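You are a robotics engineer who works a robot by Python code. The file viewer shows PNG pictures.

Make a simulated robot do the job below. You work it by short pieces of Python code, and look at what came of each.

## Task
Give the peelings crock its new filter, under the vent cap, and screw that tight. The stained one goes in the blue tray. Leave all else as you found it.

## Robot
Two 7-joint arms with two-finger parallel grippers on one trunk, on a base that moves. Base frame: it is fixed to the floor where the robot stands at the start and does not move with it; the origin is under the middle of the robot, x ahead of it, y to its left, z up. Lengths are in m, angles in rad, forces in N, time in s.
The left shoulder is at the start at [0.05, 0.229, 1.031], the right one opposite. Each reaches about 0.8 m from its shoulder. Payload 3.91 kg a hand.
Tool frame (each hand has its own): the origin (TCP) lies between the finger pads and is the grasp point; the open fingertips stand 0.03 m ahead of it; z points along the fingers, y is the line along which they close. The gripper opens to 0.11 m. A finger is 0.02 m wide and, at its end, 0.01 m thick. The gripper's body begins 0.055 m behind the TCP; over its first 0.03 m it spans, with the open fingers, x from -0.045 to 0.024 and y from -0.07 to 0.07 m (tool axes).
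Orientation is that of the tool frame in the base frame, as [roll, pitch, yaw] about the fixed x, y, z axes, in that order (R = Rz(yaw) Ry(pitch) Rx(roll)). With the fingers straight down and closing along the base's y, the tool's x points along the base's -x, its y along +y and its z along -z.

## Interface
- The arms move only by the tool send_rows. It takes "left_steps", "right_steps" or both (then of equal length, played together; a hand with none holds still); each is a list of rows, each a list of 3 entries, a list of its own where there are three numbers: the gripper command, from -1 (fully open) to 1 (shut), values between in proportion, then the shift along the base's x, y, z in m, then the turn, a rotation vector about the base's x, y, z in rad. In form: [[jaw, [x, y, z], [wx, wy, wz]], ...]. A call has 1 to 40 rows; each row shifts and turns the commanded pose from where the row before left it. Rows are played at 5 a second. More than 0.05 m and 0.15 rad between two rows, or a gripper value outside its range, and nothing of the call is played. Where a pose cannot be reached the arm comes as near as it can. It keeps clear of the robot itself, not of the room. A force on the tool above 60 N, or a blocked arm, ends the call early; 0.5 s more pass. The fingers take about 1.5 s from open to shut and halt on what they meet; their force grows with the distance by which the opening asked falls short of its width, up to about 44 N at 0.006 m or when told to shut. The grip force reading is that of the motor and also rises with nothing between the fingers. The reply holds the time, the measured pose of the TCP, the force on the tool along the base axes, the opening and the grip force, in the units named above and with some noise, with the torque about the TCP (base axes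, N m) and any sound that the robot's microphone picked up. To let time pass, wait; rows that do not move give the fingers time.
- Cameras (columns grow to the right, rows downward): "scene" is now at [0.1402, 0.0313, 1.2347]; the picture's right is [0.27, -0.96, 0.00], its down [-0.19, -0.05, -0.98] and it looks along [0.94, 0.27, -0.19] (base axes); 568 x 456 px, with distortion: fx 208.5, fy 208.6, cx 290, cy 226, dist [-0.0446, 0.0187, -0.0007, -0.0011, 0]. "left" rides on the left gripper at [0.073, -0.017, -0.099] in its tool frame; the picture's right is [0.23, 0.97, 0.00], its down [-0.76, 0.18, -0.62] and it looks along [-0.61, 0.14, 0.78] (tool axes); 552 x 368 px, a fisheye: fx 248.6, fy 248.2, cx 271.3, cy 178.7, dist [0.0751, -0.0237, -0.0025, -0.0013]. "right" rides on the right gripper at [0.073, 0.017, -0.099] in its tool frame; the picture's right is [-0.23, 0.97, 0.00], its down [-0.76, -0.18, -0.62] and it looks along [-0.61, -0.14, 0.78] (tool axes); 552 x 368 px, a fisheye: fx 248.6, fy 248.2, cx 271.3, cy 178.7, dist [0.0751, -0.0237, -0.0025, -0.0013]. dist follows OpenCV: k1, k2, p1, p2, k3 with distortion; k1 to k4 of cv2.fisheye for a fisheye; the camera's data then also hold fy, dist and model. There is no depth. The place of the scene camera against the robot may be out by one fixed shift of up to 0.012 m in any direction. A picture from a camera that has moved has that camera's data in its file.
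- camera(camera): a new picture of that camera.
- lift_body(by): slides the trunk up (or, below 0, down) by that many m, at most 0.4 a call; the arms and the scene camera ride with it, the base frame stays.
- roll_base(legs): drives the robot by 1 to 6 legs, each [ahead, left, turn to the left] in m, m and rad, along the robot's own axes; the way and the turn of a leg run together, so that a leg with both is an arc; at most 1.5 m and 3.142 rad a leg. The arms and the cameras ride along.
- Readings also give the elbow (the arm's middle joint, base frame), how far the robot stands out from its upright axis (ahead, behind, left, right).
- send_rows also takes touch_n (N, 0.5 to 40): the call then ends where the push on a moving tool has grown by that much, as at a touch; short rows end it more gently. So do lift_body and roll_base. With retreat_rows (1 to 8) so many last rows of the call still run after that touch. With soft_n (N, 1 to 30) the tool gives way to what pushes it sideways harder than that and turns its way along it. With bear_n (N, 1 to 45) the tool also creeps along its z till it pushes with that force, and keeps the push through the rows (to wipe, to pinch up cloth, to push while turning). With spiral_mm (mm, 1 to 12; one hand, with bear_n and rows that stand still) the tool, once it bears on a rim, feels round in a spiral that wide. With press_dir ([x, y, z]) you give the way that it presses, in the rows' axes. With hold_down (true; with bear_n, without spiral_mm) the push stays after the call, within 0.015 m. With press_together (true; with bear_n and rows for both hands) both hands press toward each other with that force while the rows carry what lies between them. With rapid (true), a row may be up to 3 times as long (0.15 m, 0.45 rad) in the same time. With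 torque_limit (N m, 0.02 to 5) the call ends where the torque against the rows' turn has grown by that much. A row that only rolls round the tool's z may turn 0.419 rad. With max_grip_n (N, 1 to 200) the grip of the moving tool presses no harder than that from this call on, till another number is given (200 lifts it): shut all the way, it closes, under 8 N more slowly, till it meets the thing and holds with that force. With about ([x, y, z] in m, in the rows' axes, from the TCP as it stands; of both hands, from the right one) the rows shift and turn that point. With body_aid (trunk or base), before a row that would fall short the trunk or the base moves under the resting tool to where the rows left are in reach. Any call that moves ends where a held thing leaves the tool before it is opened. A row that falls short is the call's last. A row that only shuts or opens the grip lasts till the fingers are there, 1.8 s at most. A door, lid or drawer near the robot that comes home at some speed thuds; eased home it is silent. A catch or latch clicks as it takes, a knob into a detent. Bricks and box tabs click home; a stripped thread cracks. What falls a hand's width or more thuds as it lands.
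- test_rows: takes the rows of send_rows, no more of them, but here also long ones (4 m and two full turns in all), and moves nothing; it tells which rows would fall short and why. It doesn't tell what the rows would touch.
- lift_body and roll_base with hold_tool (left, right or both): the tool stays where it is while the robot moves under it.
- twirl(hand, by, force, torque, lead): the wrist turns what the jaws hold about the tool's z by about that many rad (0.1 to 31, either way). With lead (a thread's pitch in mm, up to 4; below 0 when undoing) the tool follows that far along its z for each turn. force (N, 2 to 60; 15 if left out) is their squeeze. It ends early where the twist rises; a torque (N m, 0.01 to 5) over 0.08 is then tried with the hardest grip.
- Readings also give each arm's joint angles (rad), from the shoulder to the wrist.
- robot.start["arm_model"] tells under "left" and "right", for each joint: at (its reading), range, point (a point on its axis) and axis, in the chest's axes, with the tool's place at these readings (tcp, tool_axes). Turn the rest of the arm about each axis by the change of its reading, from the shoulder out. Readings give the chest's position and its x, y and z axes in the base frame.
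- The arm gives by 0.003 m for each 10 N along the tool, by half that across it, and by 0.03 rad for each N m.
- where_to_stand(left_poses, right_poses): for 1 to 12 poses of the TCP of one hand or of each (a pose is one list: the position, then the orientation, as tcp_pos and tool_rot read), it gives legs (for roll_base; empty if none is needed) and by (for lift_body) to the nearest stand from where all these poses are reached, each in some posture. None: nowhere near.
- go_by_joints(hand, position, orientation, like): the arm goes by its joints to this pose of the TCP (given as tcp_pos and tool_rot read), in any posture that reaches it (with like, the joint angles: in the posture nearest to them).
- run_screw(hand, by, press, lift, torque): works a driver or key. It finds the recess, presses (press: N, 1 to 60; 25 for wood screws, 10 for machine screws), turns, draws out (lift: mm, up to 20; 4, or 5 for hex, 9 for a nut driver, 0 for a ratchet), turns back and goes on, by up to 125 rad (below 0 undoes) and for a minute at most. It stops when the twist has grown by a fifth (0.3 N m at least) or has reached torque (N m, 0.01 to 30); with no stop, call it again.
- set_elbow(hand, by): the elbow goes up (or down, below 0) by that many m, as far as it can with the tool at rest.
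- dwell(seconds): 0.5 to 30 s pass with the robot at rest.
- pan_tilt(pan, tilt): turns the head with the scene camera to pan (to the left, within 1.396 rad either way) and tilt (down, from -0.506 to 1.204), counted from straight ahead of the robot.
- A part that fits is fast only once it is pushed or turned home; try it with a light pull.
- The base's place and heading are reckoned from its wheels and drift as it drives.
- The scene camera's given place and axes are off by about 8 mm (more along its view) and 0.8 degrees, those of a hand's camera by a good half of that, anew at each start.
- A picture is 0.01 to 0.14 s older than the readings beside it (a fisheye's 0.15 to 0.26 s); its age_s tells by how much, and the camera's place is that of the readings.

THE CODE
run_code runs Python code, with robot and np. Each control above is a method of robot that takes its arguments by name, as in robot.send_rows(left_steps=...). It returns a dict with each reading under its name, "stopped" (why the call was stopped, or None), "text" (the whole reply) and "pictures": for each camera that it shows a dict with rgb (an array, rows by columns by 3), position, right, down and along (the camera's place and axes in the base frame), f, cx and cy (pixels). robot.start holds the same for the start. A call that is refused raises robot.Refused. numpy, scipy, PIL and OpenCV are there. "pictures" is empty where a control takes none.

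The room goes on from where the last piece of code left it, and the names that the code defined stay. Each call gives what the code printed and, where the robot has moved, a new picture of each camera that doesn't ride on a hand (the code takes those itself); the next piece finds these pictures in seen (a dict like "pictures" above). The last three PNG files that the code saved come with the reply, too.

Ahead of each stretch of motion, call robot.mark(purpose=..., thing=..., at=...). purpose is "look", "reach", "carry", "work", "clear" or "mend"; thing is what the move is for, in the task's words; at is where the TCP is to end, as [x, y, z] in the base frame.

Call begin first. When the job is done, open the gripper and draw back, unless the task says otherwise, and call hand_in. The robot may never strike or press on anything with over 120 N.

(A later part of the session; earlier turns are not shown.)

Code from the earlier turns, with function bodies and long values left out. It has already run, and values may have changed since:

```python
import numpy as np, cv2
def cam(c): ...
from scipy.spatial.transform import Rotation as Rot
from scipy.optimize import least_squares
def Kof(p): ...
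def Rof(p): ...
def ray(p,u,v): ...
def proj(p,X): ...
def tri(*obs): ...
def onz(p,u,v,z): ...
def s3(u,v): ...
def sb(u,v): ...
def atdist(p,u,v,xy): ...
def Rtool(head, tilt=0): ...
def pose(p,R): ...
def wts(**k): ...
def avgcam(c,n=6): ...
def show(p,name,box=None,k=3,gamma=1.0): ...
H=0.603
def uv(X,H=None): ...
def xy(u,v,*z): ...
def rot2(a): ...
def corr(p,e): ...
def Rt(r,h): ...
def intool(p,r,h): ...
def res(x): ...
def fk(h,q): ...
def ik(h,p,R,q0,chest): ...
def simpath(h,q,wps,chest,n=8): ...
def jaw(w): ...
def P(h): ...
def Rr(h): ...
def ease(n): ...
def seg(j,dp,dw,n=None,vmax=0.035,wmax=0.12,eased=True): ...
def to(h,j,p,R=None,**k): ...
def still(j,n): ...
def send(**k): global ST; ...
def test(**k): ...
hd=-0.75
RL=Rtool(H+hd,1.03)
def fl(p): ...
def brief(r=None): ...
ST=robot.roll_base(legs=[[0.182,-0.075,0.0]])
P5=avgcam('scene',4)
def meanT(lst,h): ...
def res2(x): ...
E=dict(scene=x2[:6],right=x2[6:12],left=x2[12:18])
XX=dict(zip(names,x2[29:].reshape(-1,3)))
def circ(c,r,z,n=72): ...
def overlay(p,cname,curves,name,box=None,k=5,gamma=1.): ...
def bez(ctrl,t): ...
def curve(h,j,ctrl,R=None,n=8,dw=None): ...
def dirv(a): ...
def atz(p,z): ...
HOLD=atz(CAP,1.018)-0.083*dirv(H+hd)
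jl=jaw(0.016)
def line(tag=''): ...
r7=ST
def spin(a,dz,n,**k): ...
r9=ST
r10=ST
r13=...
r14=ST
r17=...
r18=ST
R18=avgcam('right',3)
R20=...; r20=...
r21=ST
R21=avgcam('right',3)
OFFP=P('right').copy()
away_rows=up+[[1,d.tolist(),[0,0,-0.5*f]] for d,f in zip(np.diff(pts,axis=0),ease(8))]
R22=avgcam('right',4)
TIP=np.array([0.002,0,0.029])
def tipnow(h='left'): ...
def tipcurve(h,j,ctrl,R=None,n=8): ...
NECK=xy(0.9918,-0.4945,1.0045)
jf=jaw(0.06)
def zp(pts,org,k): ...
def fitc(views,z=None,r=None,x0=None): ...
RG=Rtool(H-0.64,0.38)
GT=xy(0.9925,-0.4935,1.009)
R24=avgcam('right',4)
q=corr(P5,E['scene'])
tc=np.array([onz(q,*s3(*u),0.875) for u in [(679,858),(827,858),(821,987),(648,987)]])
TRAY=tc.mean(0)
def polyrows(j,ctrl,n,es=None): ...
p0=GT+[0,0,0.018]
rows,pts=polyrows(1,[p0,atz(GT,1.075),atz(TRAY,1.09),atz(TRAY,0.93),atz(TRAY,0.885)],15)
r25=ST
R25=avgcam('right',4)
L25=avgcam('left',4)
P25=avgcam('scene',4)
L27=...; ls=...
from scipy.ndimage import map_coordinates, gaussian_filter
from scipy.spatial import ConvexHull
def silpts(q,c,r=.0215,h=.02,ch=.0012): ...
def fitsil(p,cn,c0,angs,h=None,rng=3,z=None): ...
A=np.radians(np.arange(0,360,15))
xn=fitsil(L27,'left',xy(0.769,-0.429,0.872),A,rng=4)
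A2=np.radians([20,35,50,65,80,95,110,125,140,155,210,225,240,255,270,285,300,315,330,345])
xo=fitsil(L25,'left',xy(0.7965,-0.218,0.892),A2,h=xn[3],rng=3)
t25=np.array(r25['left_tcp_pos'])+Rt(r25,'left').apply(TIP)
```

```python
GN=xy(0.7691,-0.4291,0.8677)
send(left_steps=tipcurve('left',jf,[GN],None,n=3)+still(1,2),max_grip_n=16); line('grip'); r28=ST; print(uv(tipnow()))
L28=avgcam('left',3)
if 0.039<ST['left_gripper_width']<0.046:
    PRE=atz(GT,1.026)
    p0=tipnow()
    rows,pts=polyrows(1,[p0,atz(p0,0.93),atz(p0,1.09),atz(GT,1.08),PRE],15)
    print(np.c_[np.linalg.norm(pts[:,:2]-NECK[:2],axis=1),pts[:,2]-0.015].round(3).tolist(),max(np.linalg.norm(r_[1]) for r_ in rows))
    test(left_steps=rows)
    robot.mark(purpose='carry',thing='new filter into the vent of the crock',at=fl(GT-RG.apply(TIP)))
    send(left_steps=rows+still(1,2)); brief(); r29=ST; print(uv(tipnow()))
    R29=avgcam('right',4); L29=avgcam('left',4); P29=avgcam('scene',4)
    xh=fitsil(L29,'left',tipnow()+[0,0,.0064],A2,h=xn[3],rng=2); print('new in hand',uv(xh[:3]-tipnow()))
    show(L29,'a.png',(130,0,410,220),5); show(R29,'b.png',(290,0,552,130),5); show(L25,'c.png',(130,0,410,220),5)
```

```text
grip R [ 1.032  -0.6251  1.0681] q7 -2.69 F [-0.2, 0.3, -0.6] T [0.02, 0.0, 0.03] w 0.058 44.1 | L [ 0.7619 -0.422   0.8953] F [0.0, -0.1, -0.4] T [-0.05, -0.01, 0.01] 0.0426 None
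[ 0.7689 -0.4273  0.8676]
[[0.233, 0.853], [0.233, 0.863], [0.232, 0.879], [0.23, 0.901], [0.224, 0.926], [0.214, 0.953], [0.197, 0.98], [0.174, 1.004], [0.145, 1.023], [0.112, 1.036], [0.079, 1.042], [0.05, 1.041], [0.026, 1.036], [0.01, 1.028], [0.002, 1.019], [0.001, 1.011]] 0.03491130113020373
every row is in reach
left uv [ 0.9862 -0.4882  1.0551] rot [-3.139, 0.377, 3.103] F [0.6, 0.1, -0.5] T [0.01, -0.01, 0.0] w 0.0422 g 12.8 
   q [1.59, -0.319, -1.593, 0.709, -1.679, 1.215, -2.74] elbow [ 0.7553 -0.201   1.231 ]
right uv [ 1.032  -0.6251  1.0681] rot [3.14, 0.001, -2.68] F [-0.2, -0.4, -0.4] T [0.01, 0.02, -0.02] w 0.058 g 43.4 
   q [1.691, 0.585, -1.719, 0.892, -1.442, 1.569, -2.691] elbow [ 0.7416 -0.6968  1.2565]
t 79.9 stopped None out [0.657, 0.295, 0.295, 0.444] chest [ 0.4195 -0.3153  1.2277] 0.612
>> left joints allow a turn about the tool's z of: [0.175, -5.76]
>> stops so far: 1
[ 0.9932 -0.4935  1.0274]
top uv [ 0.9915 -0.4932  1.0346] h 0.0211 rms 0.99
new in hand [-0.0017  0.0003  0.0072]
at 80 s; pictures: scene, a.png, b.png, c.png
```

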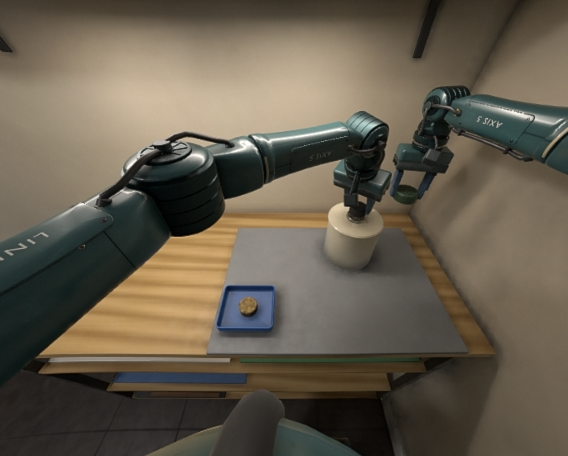

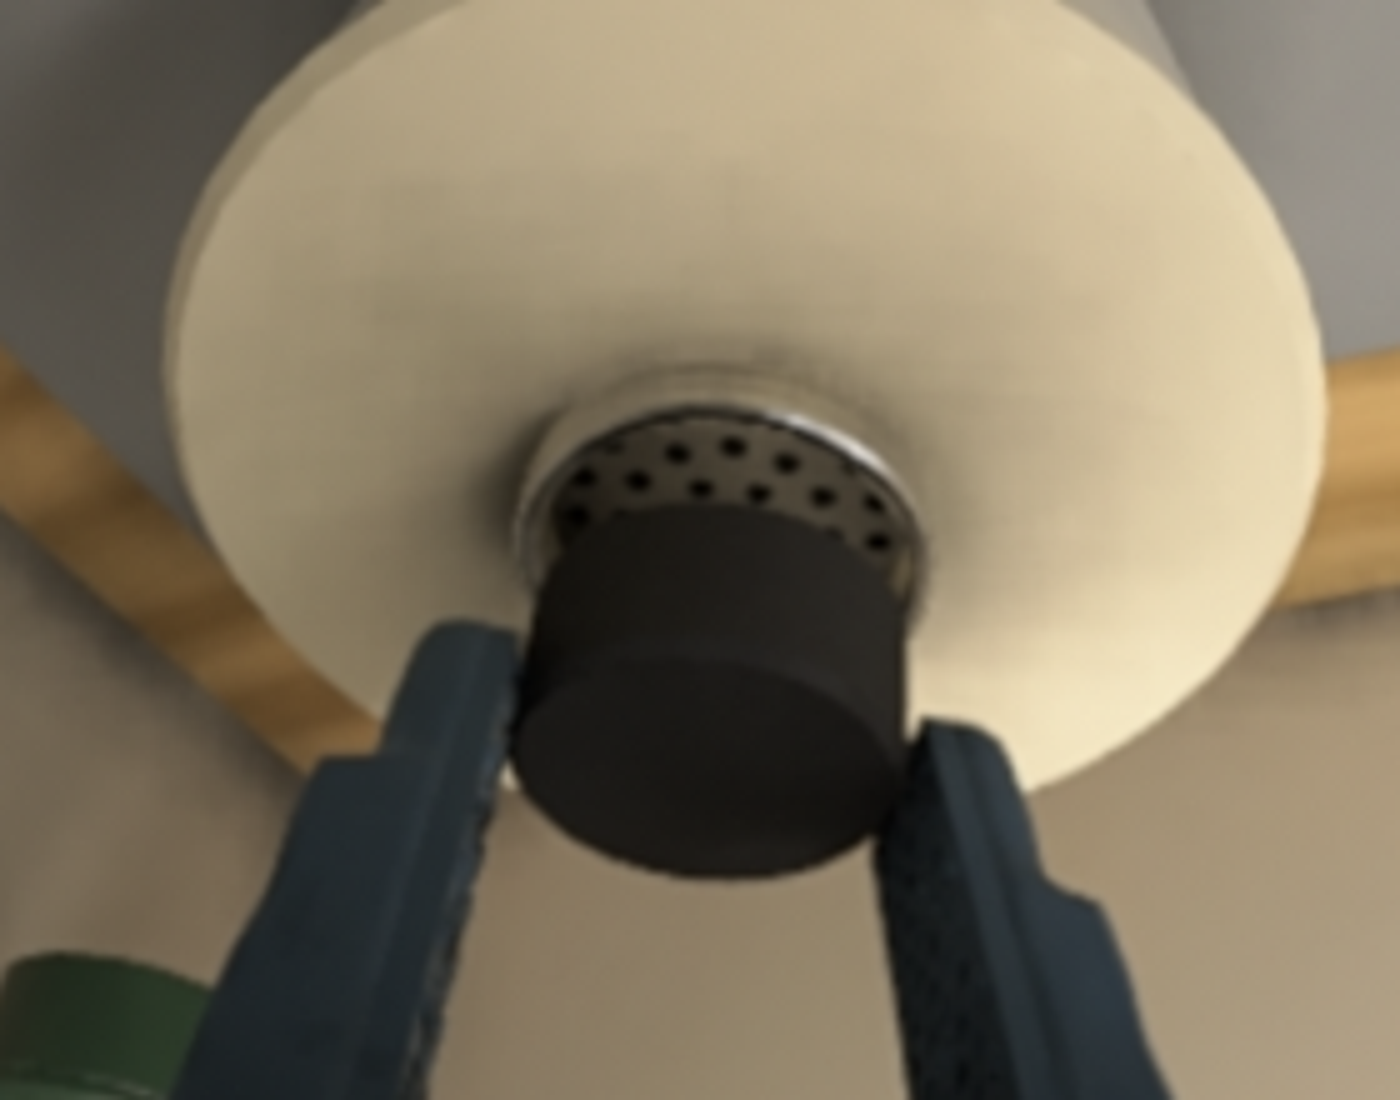

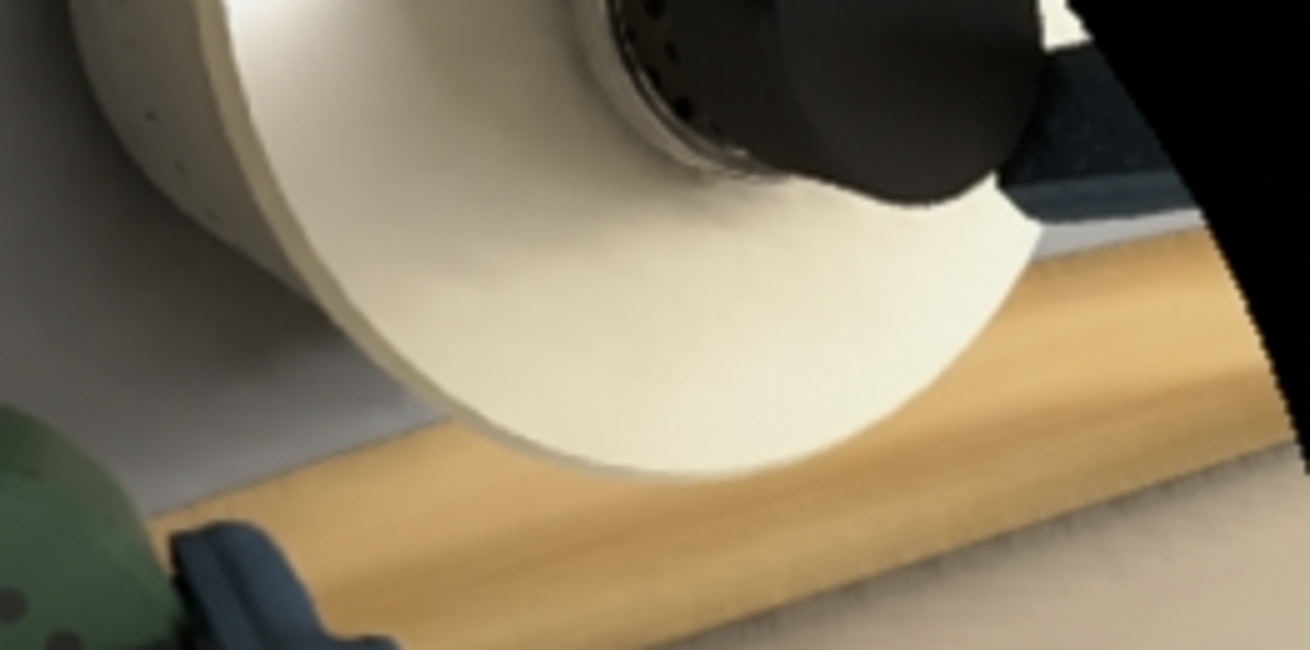

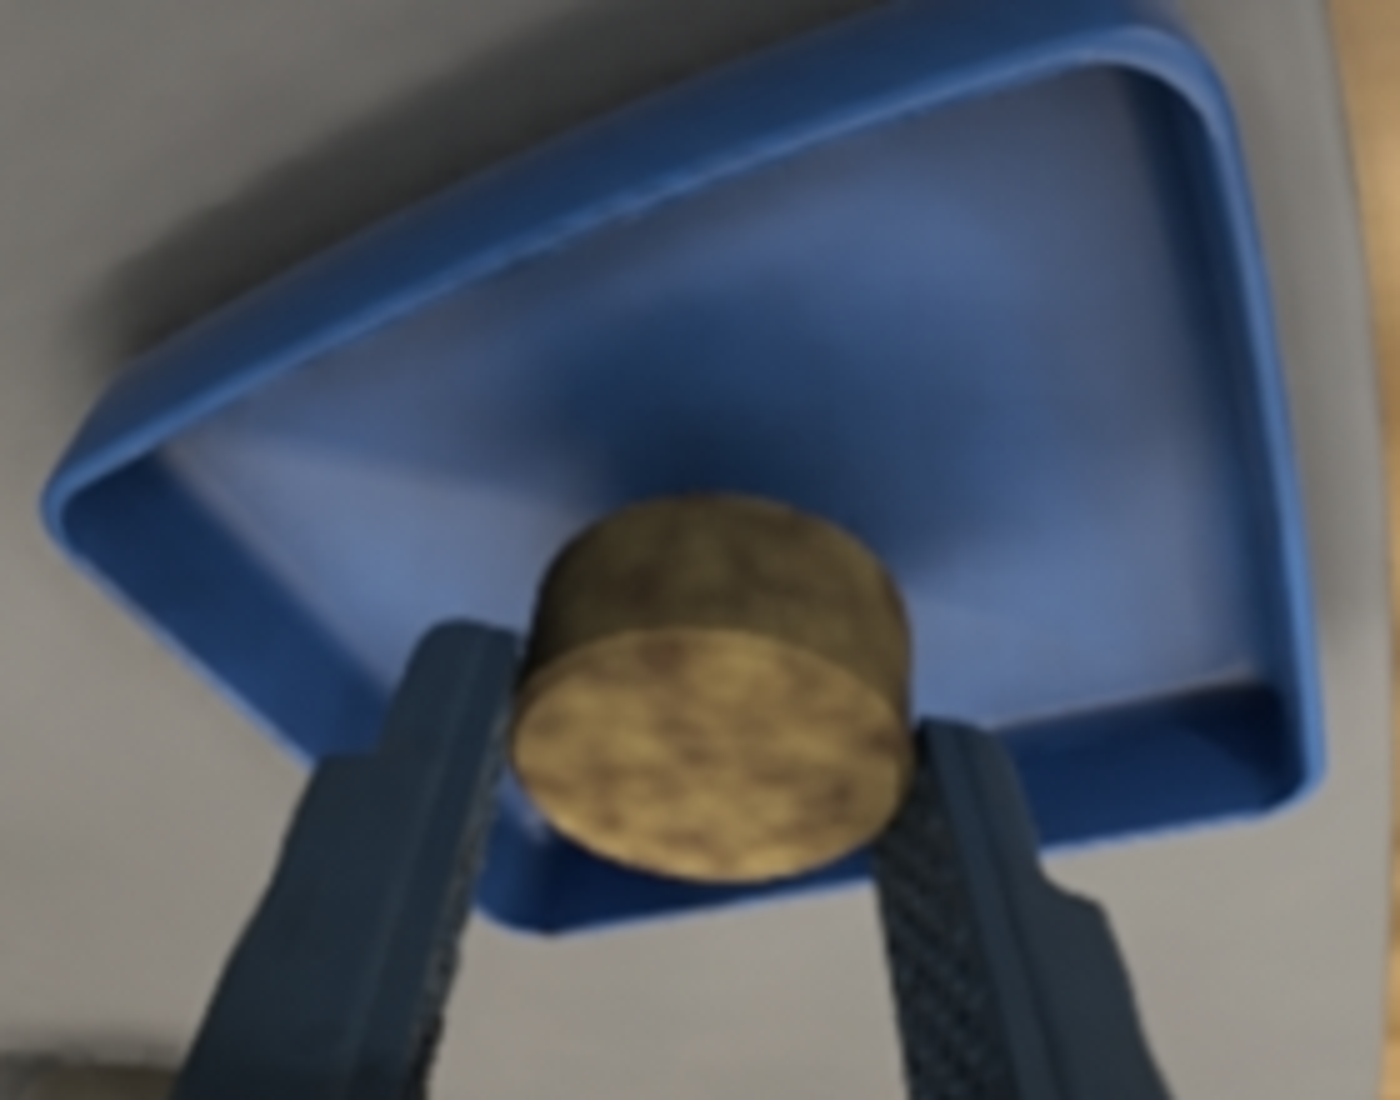

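```python
nL=zp([(528,540),(558,475),(620,426),(700,407),(780,418),(850,460),(902,525),(914,580)],(130,0),5)
nR=zp([(617,5),(635,62),(680,122),(730,154),(780,161),(840,135),(885,75),(900,10)],(290,0),5)
a=fitc([(L29,'left',nL)],z=1.0044); b=fitc([(R25,'right',nR)],z=1.0044)
def silpts2(q,y,r=.0215,h=.0211,ch=.0012):
    X=np.vstack([circ([0,0],r-ch,0,120),circ([0,0],r,-ch,120),circ([0,0],r,-h+ch,120),circ([0,0],r-ch,-h,120)])
    return proj(q,Rot.from_rotvec([y[3],y[4],0]).apply(X)+y[:3])
q=corr(L29,E['left'])
sil=np.array(zp([(542,590),(580,540),(640,510),(710,503),(790,517),(860,560),(898,620),(905,690),(860,830),(800,866),(725,881),(640,867),(570,830),(522,778),(528,650)],(130,0),5))
top=np.array(zp([(690,659),(600,672),(790,678),(860,725),(540,706)],(130,0),5))
def f(y):
    hull=ConvexHull(silpts2(q,y)); d=(sil@hull.equations[:,:2].T+hull.equations[:,2]).max(1)
    h2=ConvexHull(silpts2(q,y)[:120]); d2=(top@h2.equations[:,:2].T+h2.equations[:,2]).max(1)
    return np.r_[d,d2*.7,y[3:]*2]
so=least_squares(f,np.r_[xh[:3],0,0],x_scale=[.001,.001,.001,.02,.02]); y=so.x
bot=y[:3]+Rot.from_rotvec([y[3],y[4],0]).apply([0,0,-.0211])
print('top',uv(y[:3]),'tilt',y[3:],'about tool y',np.dot([y[3],y[4],0],Rr('left').apply([0,1,0])),'bottom',uv(bot),np.std(so.fun))
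overlay(L29,'left',[circ(a,a[3],a[2]),Rot.from_rotvec([y[3],y[4],0]).apply(circ([0,0],.0203,0))+y[:3],circ(bot,.0215,1.0044)],'a.png',(210,60,340,190),9,.6)
```

```text
circle uv [ 0.9897 -0.4937  1.0044] r 0.0225 rms 0.00041
circle uv [ 0.9924 -0.4949  1.0044] r 0.0229 rms 0.00015
top [ 0.9953 -0.4957  1.0315] tilt [-0.0036  0.0114] about tool y 0.011234758057013593 bottom [ 0.9951 -0.4957  1.0104] 0.5577193638030813
at 80 s; pictures: a.png
```

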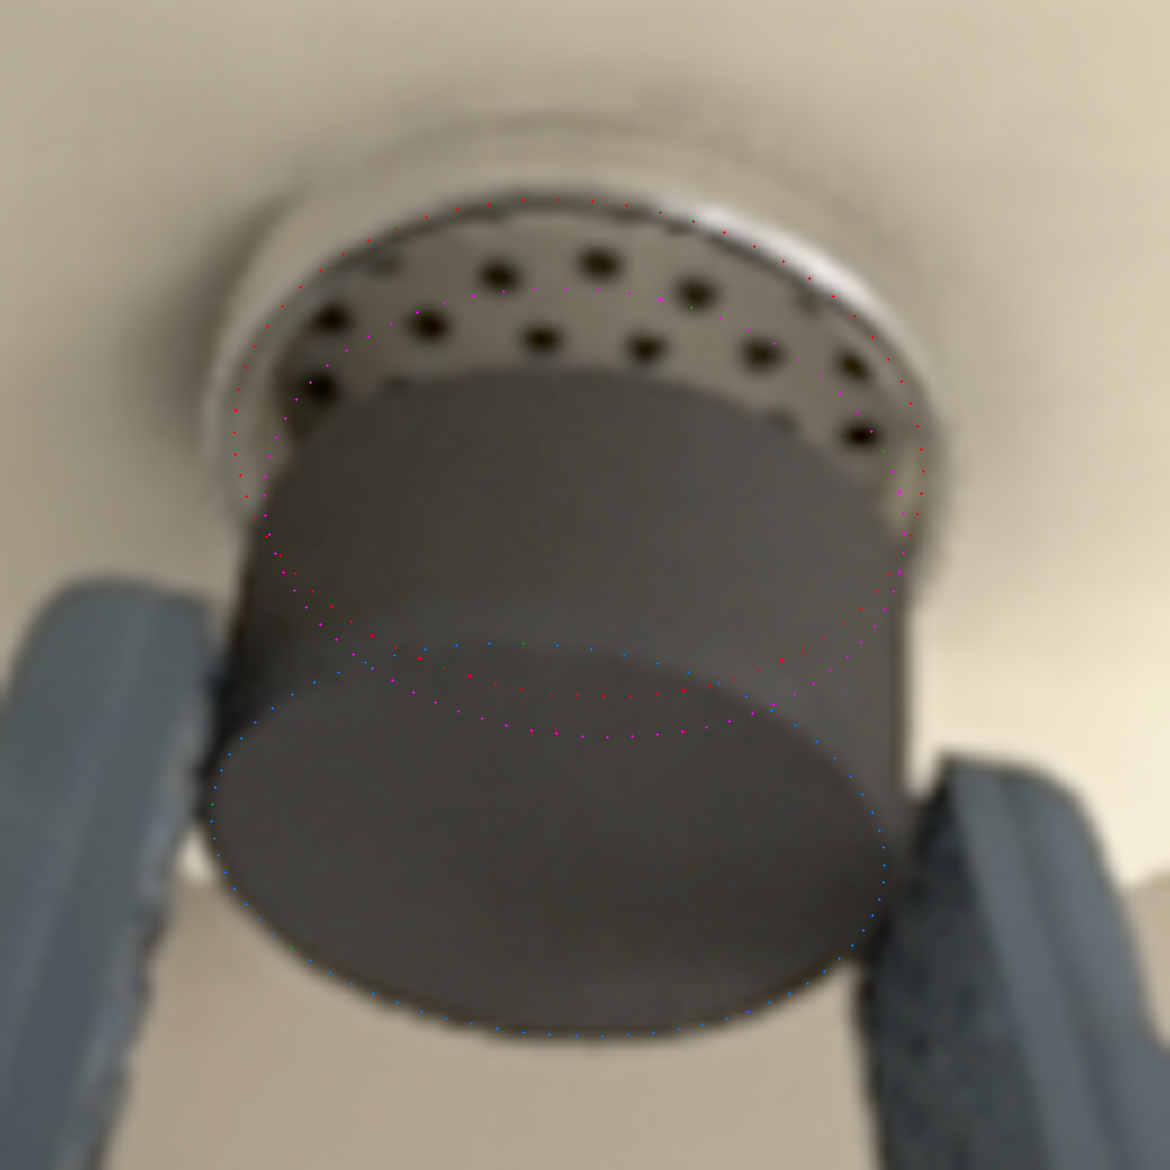

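```python
show(R29,'a.png',(400,0,520,55),11,.5); show(R24,'b.png',(400,0,520,55),11,.5); show(R25,'c.png',(400,0,520,55),11,.9)
def az(p,c,u):
    o,d=ray(corr(p,E[c]),*u); d=uv(d); return np.arctan2(d[1],d[0])
o=uv(corr(R29,E['right'])['position']); dist=np.linalg.norm(o[:2]-uv(NECK)[:2]); print(o,dist)
print('new flank',[round(az(R29,'right',u),4) for u in zp([(800,174),(830,180),(860,190),(890,201),(920,205)],(290,0),5)])
print('old flank',[round(az(R29,'right',u),4) for u in zp([(700,135),(730,150),(780,162),(820,168)],(290,0),5)])
print('neck inner',[round(az(R29,'right',u),4) for u in zp([(680,122),(705,141),(730,154),(755,160),(780,161)],(290,0),5)])
```

```text
[ 0.9734 -0.6024  1.1599] 0.10943953865885386
new flank [np.float64(1.1833), np.float64(1.1866), np.float64(1.186), np.float64(1.1847), np.float64(1.1909)]
old flank [np.float64(1.1978), np.float64(1.1885), np.float64(1.1904), np.float64(1.1967)]
neck inner [np.float64(1.2087), np.float64(1.1917), np.float64(1.1835), np.float64(1.1845), np.float64(1.1916)]
at 80 s; pictures: a.png, b.png, c.png
```

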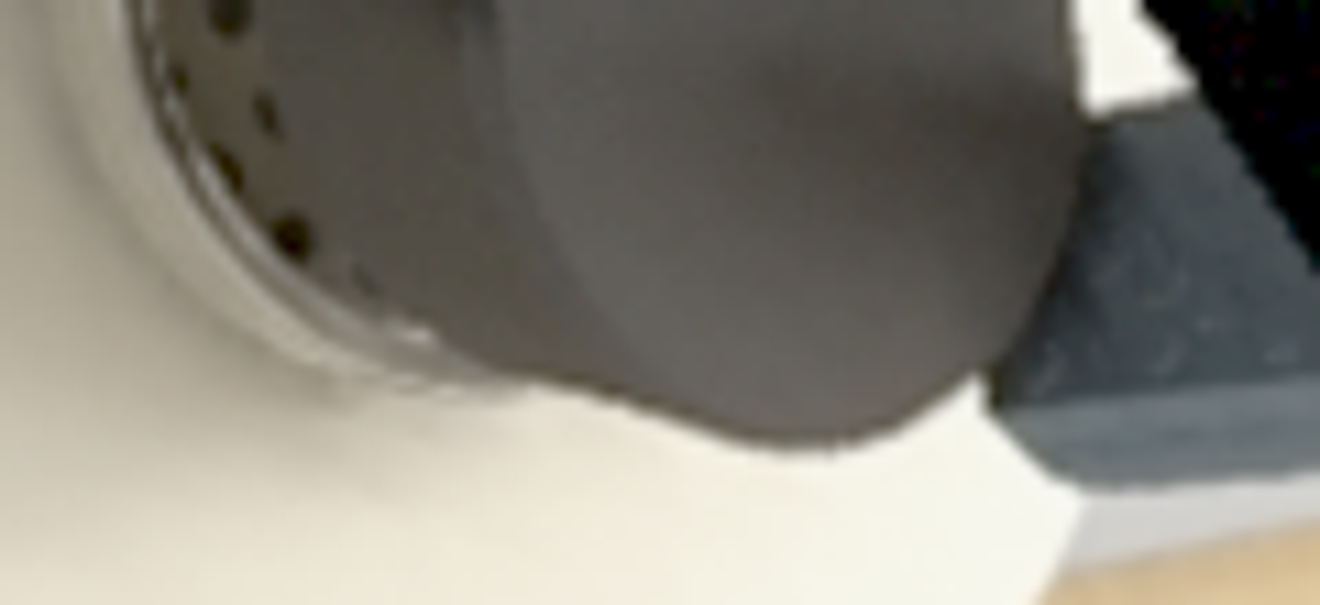

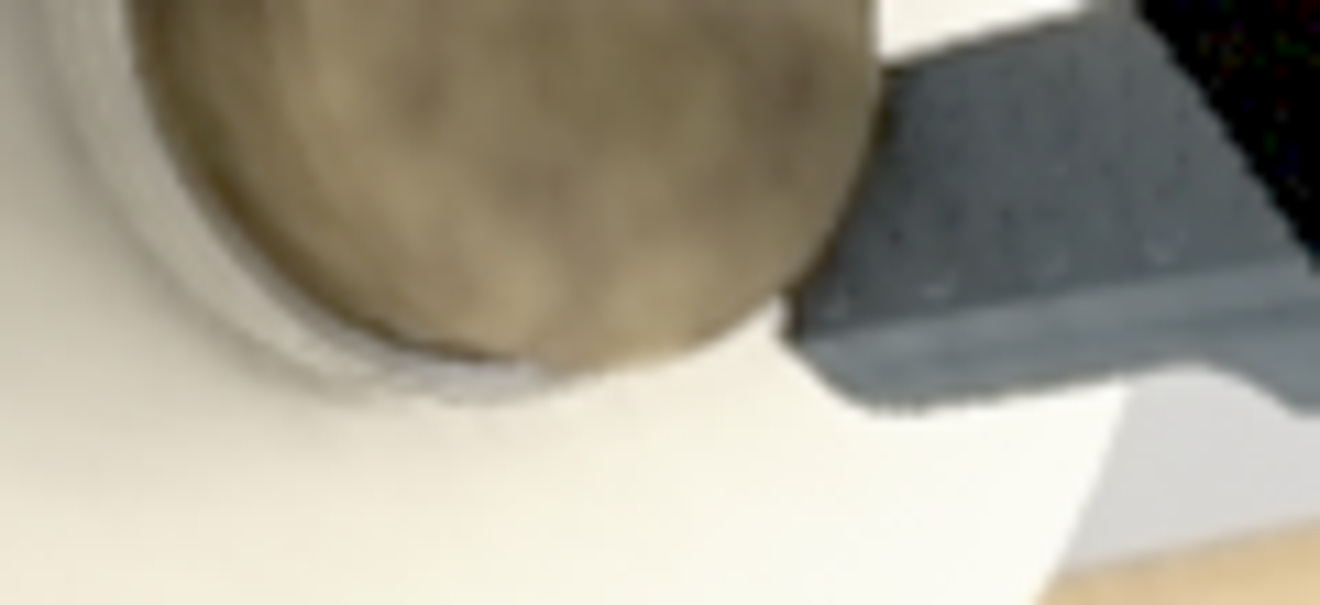

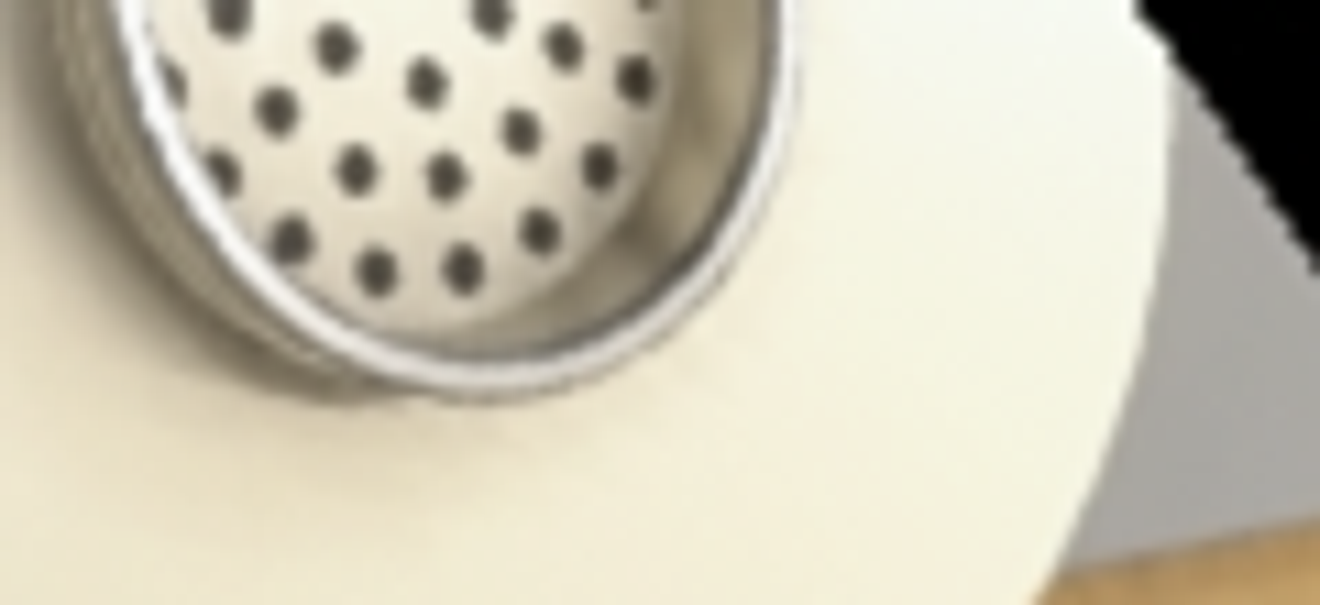

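```python
ls=[[1,xy(-0.0013,0.0,-0.002).tolist(),[0,0,0]]]+seg(1,[0,0,-0.02],[0,0,0],n=10,eased=False)
send(left_steps=ls,touch_n=3); line('down'); print(uv(tipnow())); r30=ST
R30=avgcam('right',4); L30=avgcam('left',4)
show(L30,'a.png',(130,0,410,220),5,.7); show(R30,'b.png',(400,0,520,55),11,.5)
```

```text
down R [ 1.0319 -0.6251  1.068 ] q7 -2.691 F [0.5, 0.2, 0.5] T [-0.01, -0.02, -0.05] w 0.058 43.1 | L [ 0.9851 -0.4894  1.0366] F [-0.1, -0.6, -0.3] T [-0.02, -0.03, 0.0] 0.0422 stopped in row 11 (left hand): the force on the tool changed by as much as was asked; the commanded pose now lies on the row's line, as far along as the tool got
>> stopped in row 11 (left hand): the force on the tool changed by as much as was asked; the commanded pose now lies on the row's line, as far along as the tool got
[ 0.9922 -0.4947  1.0089]
at 83 s; pictures: scene, a.png, b.png
```

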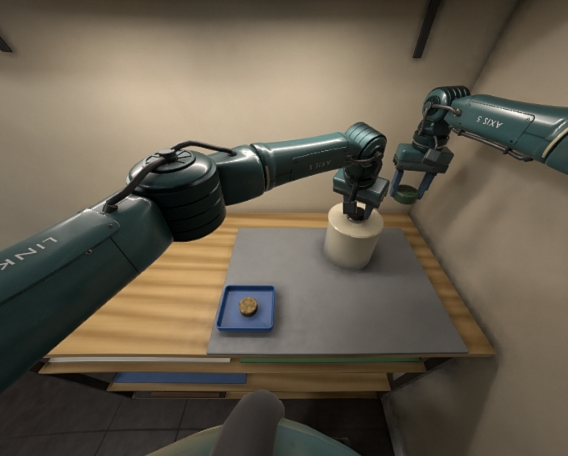

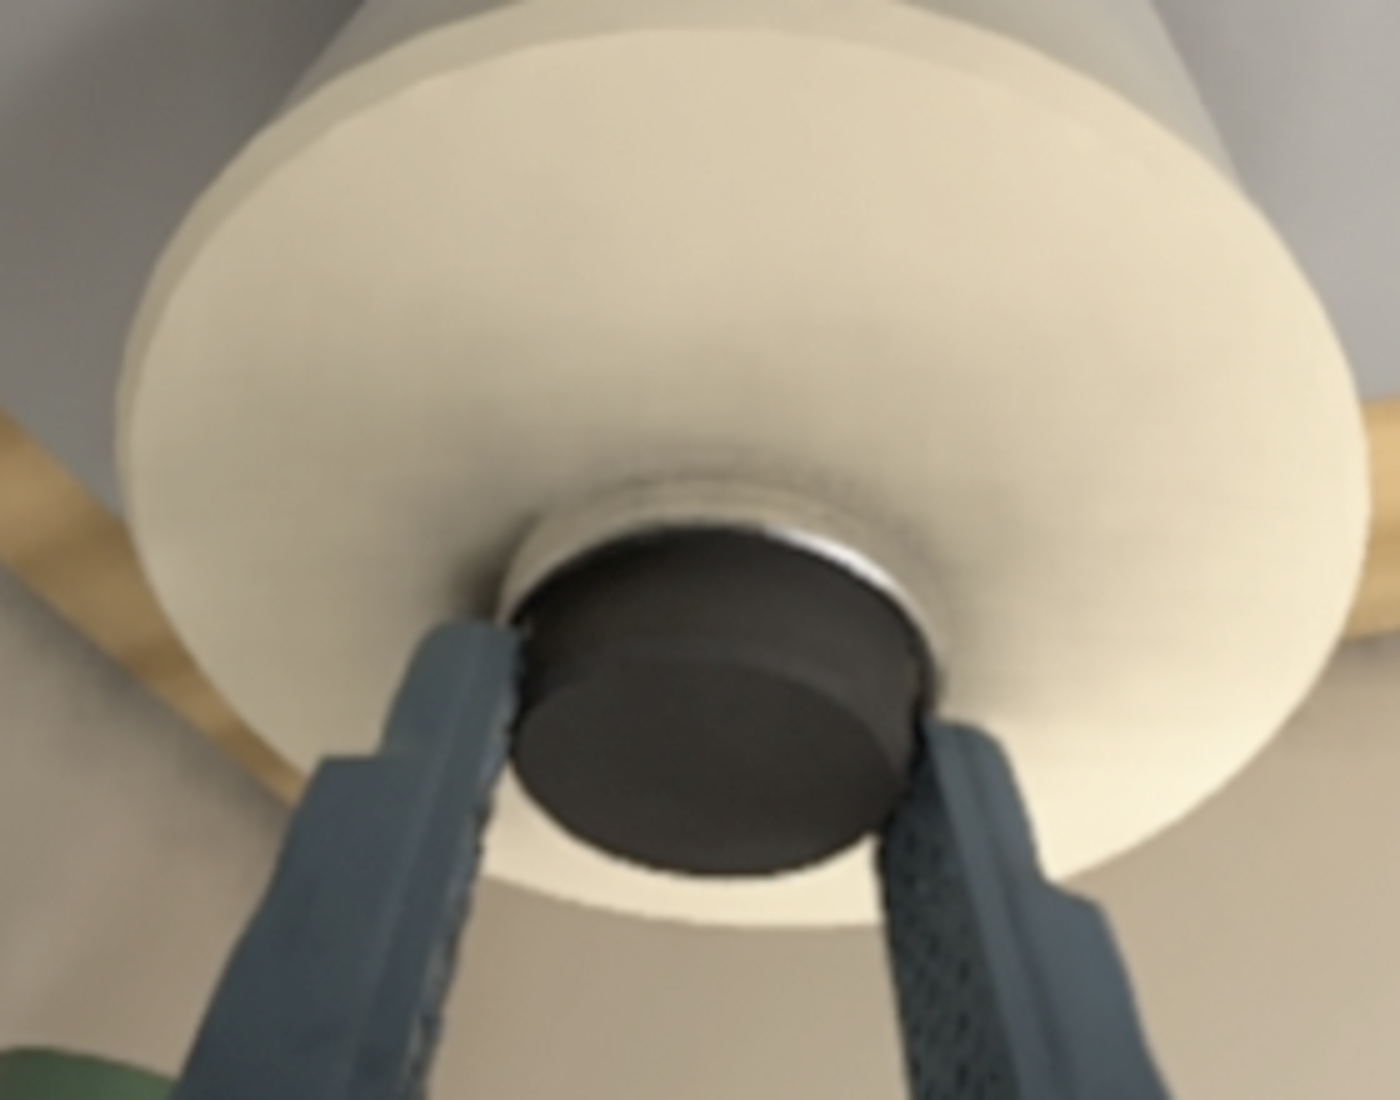

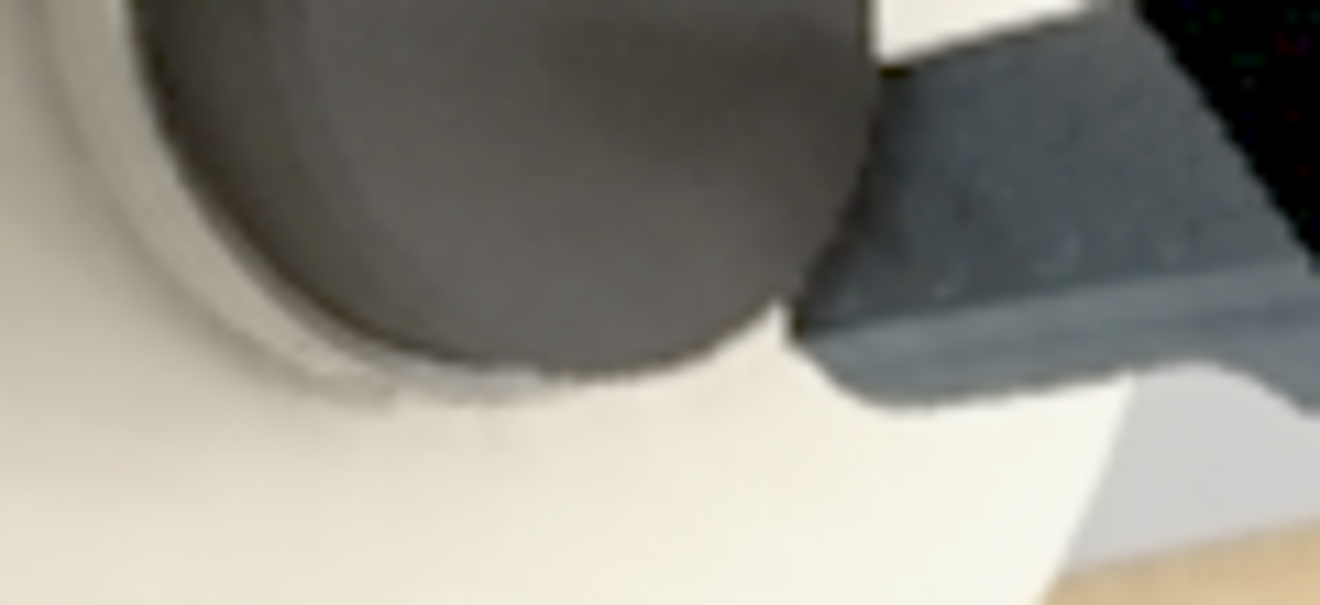

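```python
HP=HOLD+0.002*dirv(H+hd)+[0,0,0.005]
robot.mark(purpose='clear',thing='new filter (let go, back to the shoulder of the crock)',at=fl(HP))
ht=HP+RL.apply(TIP)
ls=still(jf,1)+tipcurve('left',[jf]*6+[jl]*3,[tipnow()+[0,0,0.015],ht+[0,0,0.025],ht],RL,n=9)
test(left_steps=ls)
send(left_steps=ls,max_grip_n=200); line('left back')
L31=avgcam('left',2)
robot.mark(purpose='work',thing='peelings crock (hold it down)',at=fl(HOLD))
send(left_steps=still(jl,6),bear_n=18,press_dir=[0,0,-1],hold_down=True); line('hold')
L32=avgcam('left',4); R32=avgcam('right',4); P32=avgcam('scene',4)
show(L32,'a.png',(160,80,380,220),k=6,gamma=.7); show(R32,'b.png',(290,0,552,130),5); show(P32,'c.png',(300,160,420,280),8)
print([uv(r_['right_tcp_pos']) for r_ in (r7,r9,r10,r13,r14,r17,r18,r20,r21)])
```

```text
every row is in reach
left back R [ 1.032  -0.6251  1.0681] q7 -2.691 F [0.2, -0.1, 0.3] T [0.01, 0.0, -0.01] w 0.058 43.7 | L [ 0.9305 -0.4376  1.0234] F [-0.1, -0.9, -0.1] T [0.04, 0.0, 0.01] 0.0166 None
hold R [ 1.031  -0.6244  1.0697] q7 -2.691 F [-0.1, 0.3, -0.2] T [-0.01, -0.02, 0.02] w 0.058 43.8 | L [ 0.9319 -0.4389  1.0175] F [0.8, 0.1, 18.2] T [-0.12, -0.34, 0.0] 0.0166 None
[array([ 0.9916, -0.4959,  1.0307]), array([ 0.991 , -0.4946,  1.0314]), array([ 0.9912, -0.4939,  1.0325]), array([ 0.9909, -0.494 ,  1.0321]), array([ 0.992 , -0.4943,  1.0347]), array([ 0.9913, -0.495 ,  1.035 ]), array([ 0.9931, -0.4942,  1.0381]), array([ 0.9932, -0.4944,  1.0386]), array([ 0.9917, -0.4955,  1.0419])]
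at 87 s; pictures: scene, a.png, b.png, c.png
```

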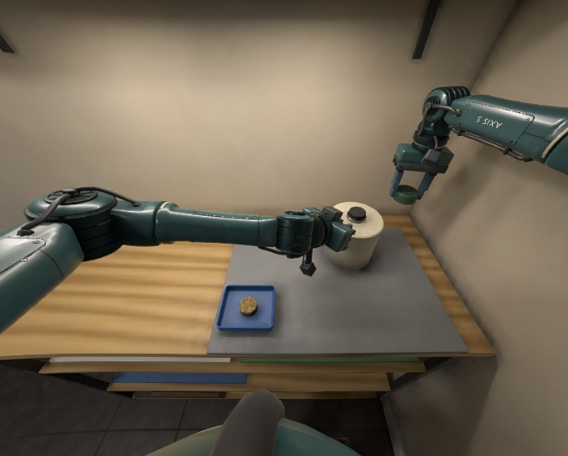

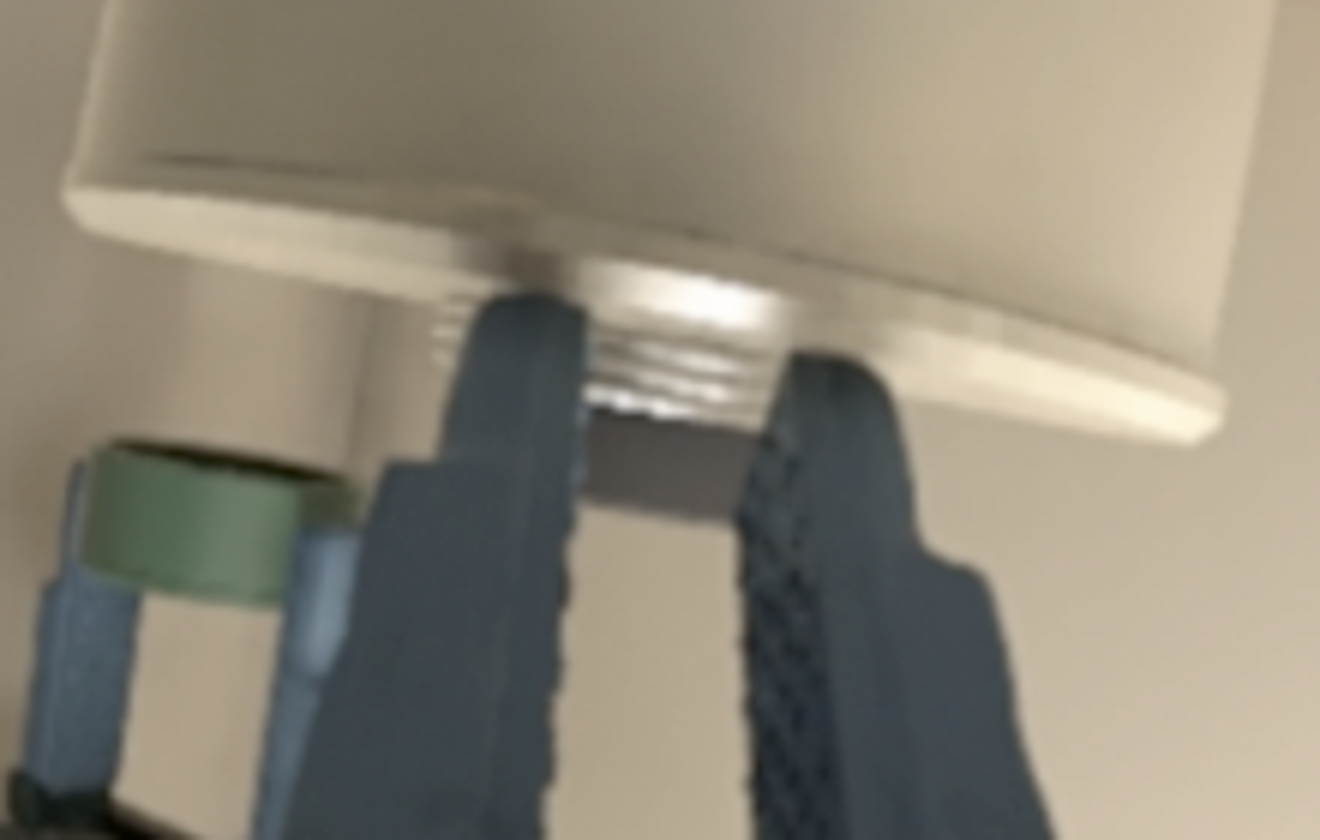

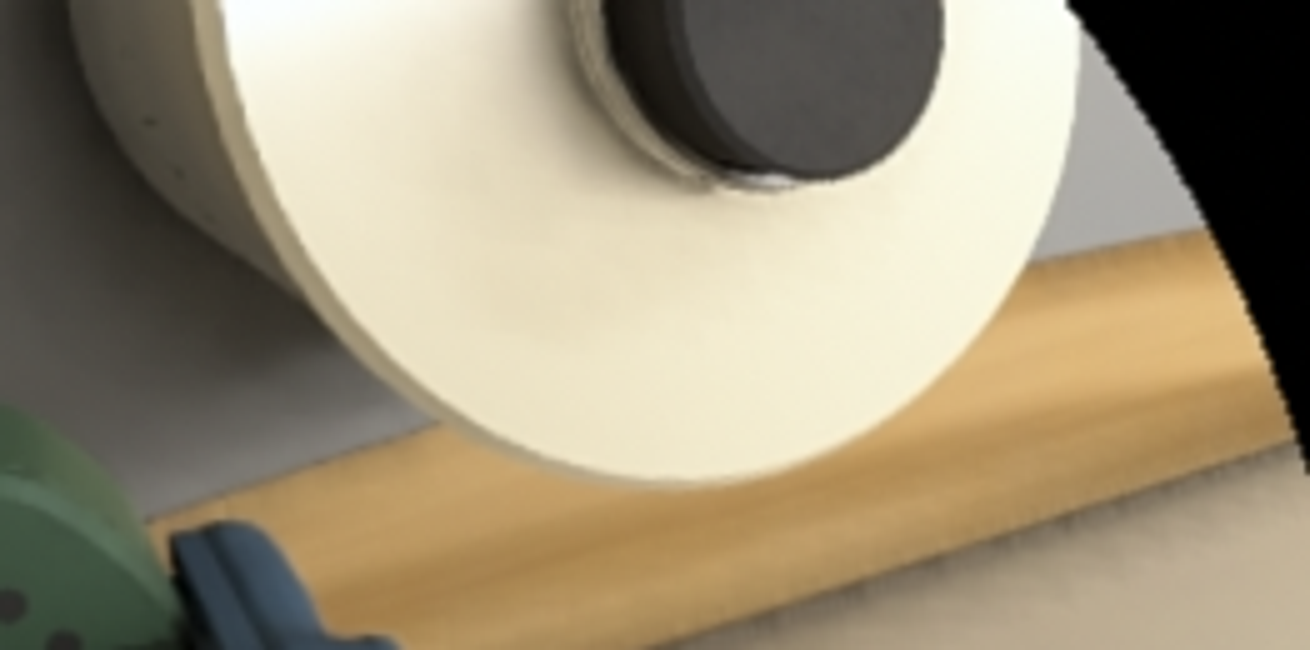

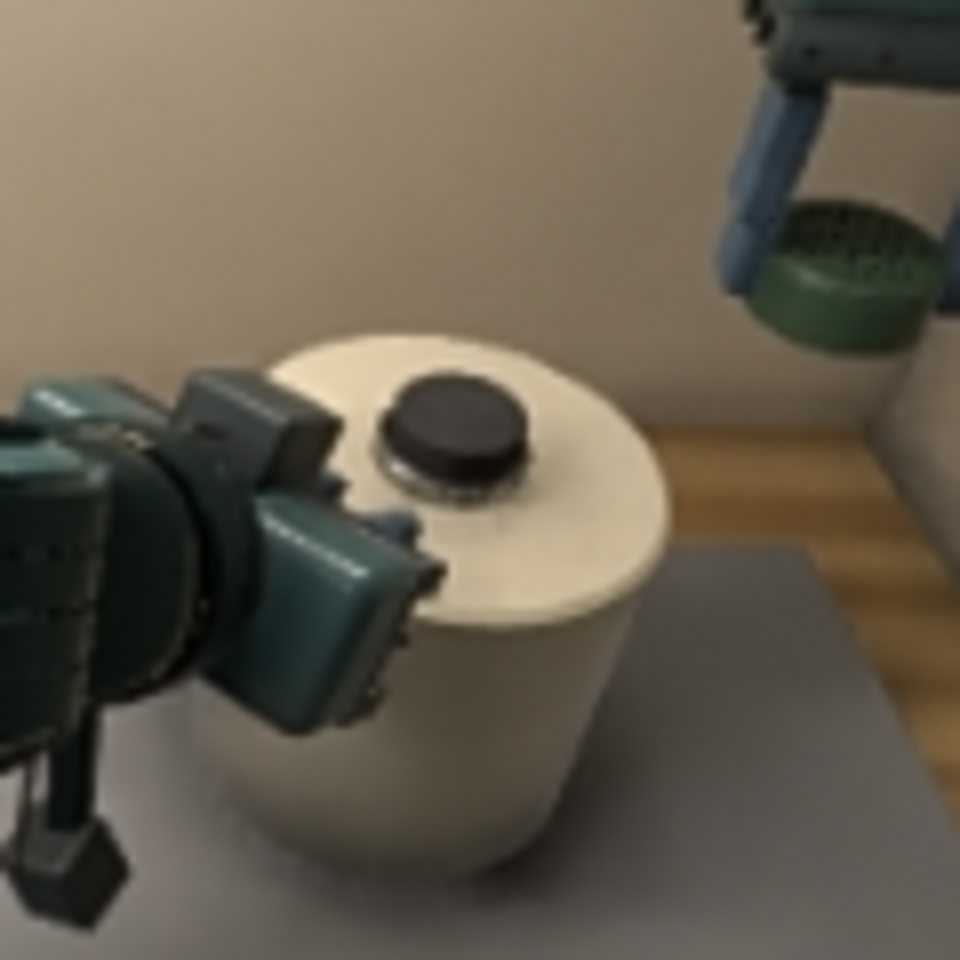

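```python
def crockfit(p,cn,angs,z=0.989,r=0.0735,c0=None):
    q=corr(p,E[cn]); im=gaussian_filter(p['rgb'].astype(float),(.5,.5,0)); c=np.array(NECK[:2] if c0 is None else c0); pts=[]
    for a in angs:
        d=np.array([np.cos(a+H),np.sin(a+H)]); rr=np.linspace(r-.004,r+.006,101)
        U=proj(q,np.c_[c+rr[:,None]*d,np.full(101,z)])
        if U[:,1].min()<1: continue
        v=np.array([map_coordinates(im[...,k],[U[:,1],U[:,0]],order=3) for k in range(3)])
        g=np.linalg.norm(np.gradient(v,axis=1),axis=0); pts.append((round(np.degrees(a)),round(rr[np.argmax(g)]*1000,1)))
    return pts
R22b=dict(R32); R22b['rgb']=R22['rgb']
an=np.radians([-30,-10,10,30,50,65])
print(crockfit(R22b,'right',an)); print(crockfit(R32,'right',an))
sh=xy(0.0008,-0.0006,0)
rs=[[1,(-np.array(r_[1])+sh/len(away_rows)).tolist(),(-np.array(r_[2])).tolist()] for r_ in away_rows[::-1]]
robot.mark(purpose='carry',thing='vent cap (back onto the neck)',at=fl(OFFP+sh))
send(right_steps=rs+still(1,2)); line('over'); r33=ST; print(ST['right_tool_rot'])
R33=avgcam('right',4); L33=avgcam('left',4)
an=np.radians([-100,-80,-60,0,20,40,110])
for p_ in (R18,R20,R21,R33): print(crockfit(p_,'right',an))
show(R33,'a.png',k=2); show(L33,'b.png',(160,80,380,220),k=6,gamma=.7)
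```

```text
[(-30, np.float64(71.5)), (-10, np.float64(72.4)), (10, np.float64(73.6)), (30, np.float64(73.6)), (50, np.float64(74.2)), (65, np.float64(74.3))]
[(-30, np.float64(72.1)), (-10, np.float64(73.3)), (10, np.float64(74.0)), (30, np.float64(74.2)), (50, np.float64(74.8)), (65, np.float64(74.7))]
over R [ 0.9932 -0.4958  1.0416] q7 -2.798 F [-0.1, -0.8, -0.1] T [0.02, 0.02, 0.02] w 0.058 43.6 | L [ 0.9316 -0.4391  1.0175] F [-0.5, 0.6, 16.2] T [-0.13, -0.35, 0.0] 0.0166 None
[-3.141, 0.003, -2.181]
[(-100, np.float64(74.4)), (-80, np.float64(75.0)), (-60, np.float64(75.3)), (0, np.float64(76.3)), (20, np.float64(76.9)), (40, np.float64(76.7)), (110, np.float64(75.1))]
[(-80, np.float64(73.8)), (-60, np.float64(74.5)), (0, np.float64(69.5)), (20, np.float64(75.8)), (40, np.float64(77.2)), (110, np.float64(69.9))]
[(-100, np.float64(73.5)), (-80, np.float64(74.0)), (-60, np.float64(75.0)), (0, np.float64(77.3)), (20, np.float64(77.1)), (40, np.float64(77.1)), (110, np.float64(77.3))]
[(-100, np.float64(73.6)), (-80, np.float64(74.4)), (-60, np.float64(75.6)), (0, np.float64(76.8)), (20, np.float64(77.4)), (40, np.float64(77.1)), (110, np.float64(79.5))]
at 89 s; pictures: scene, a.png, b.png
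```

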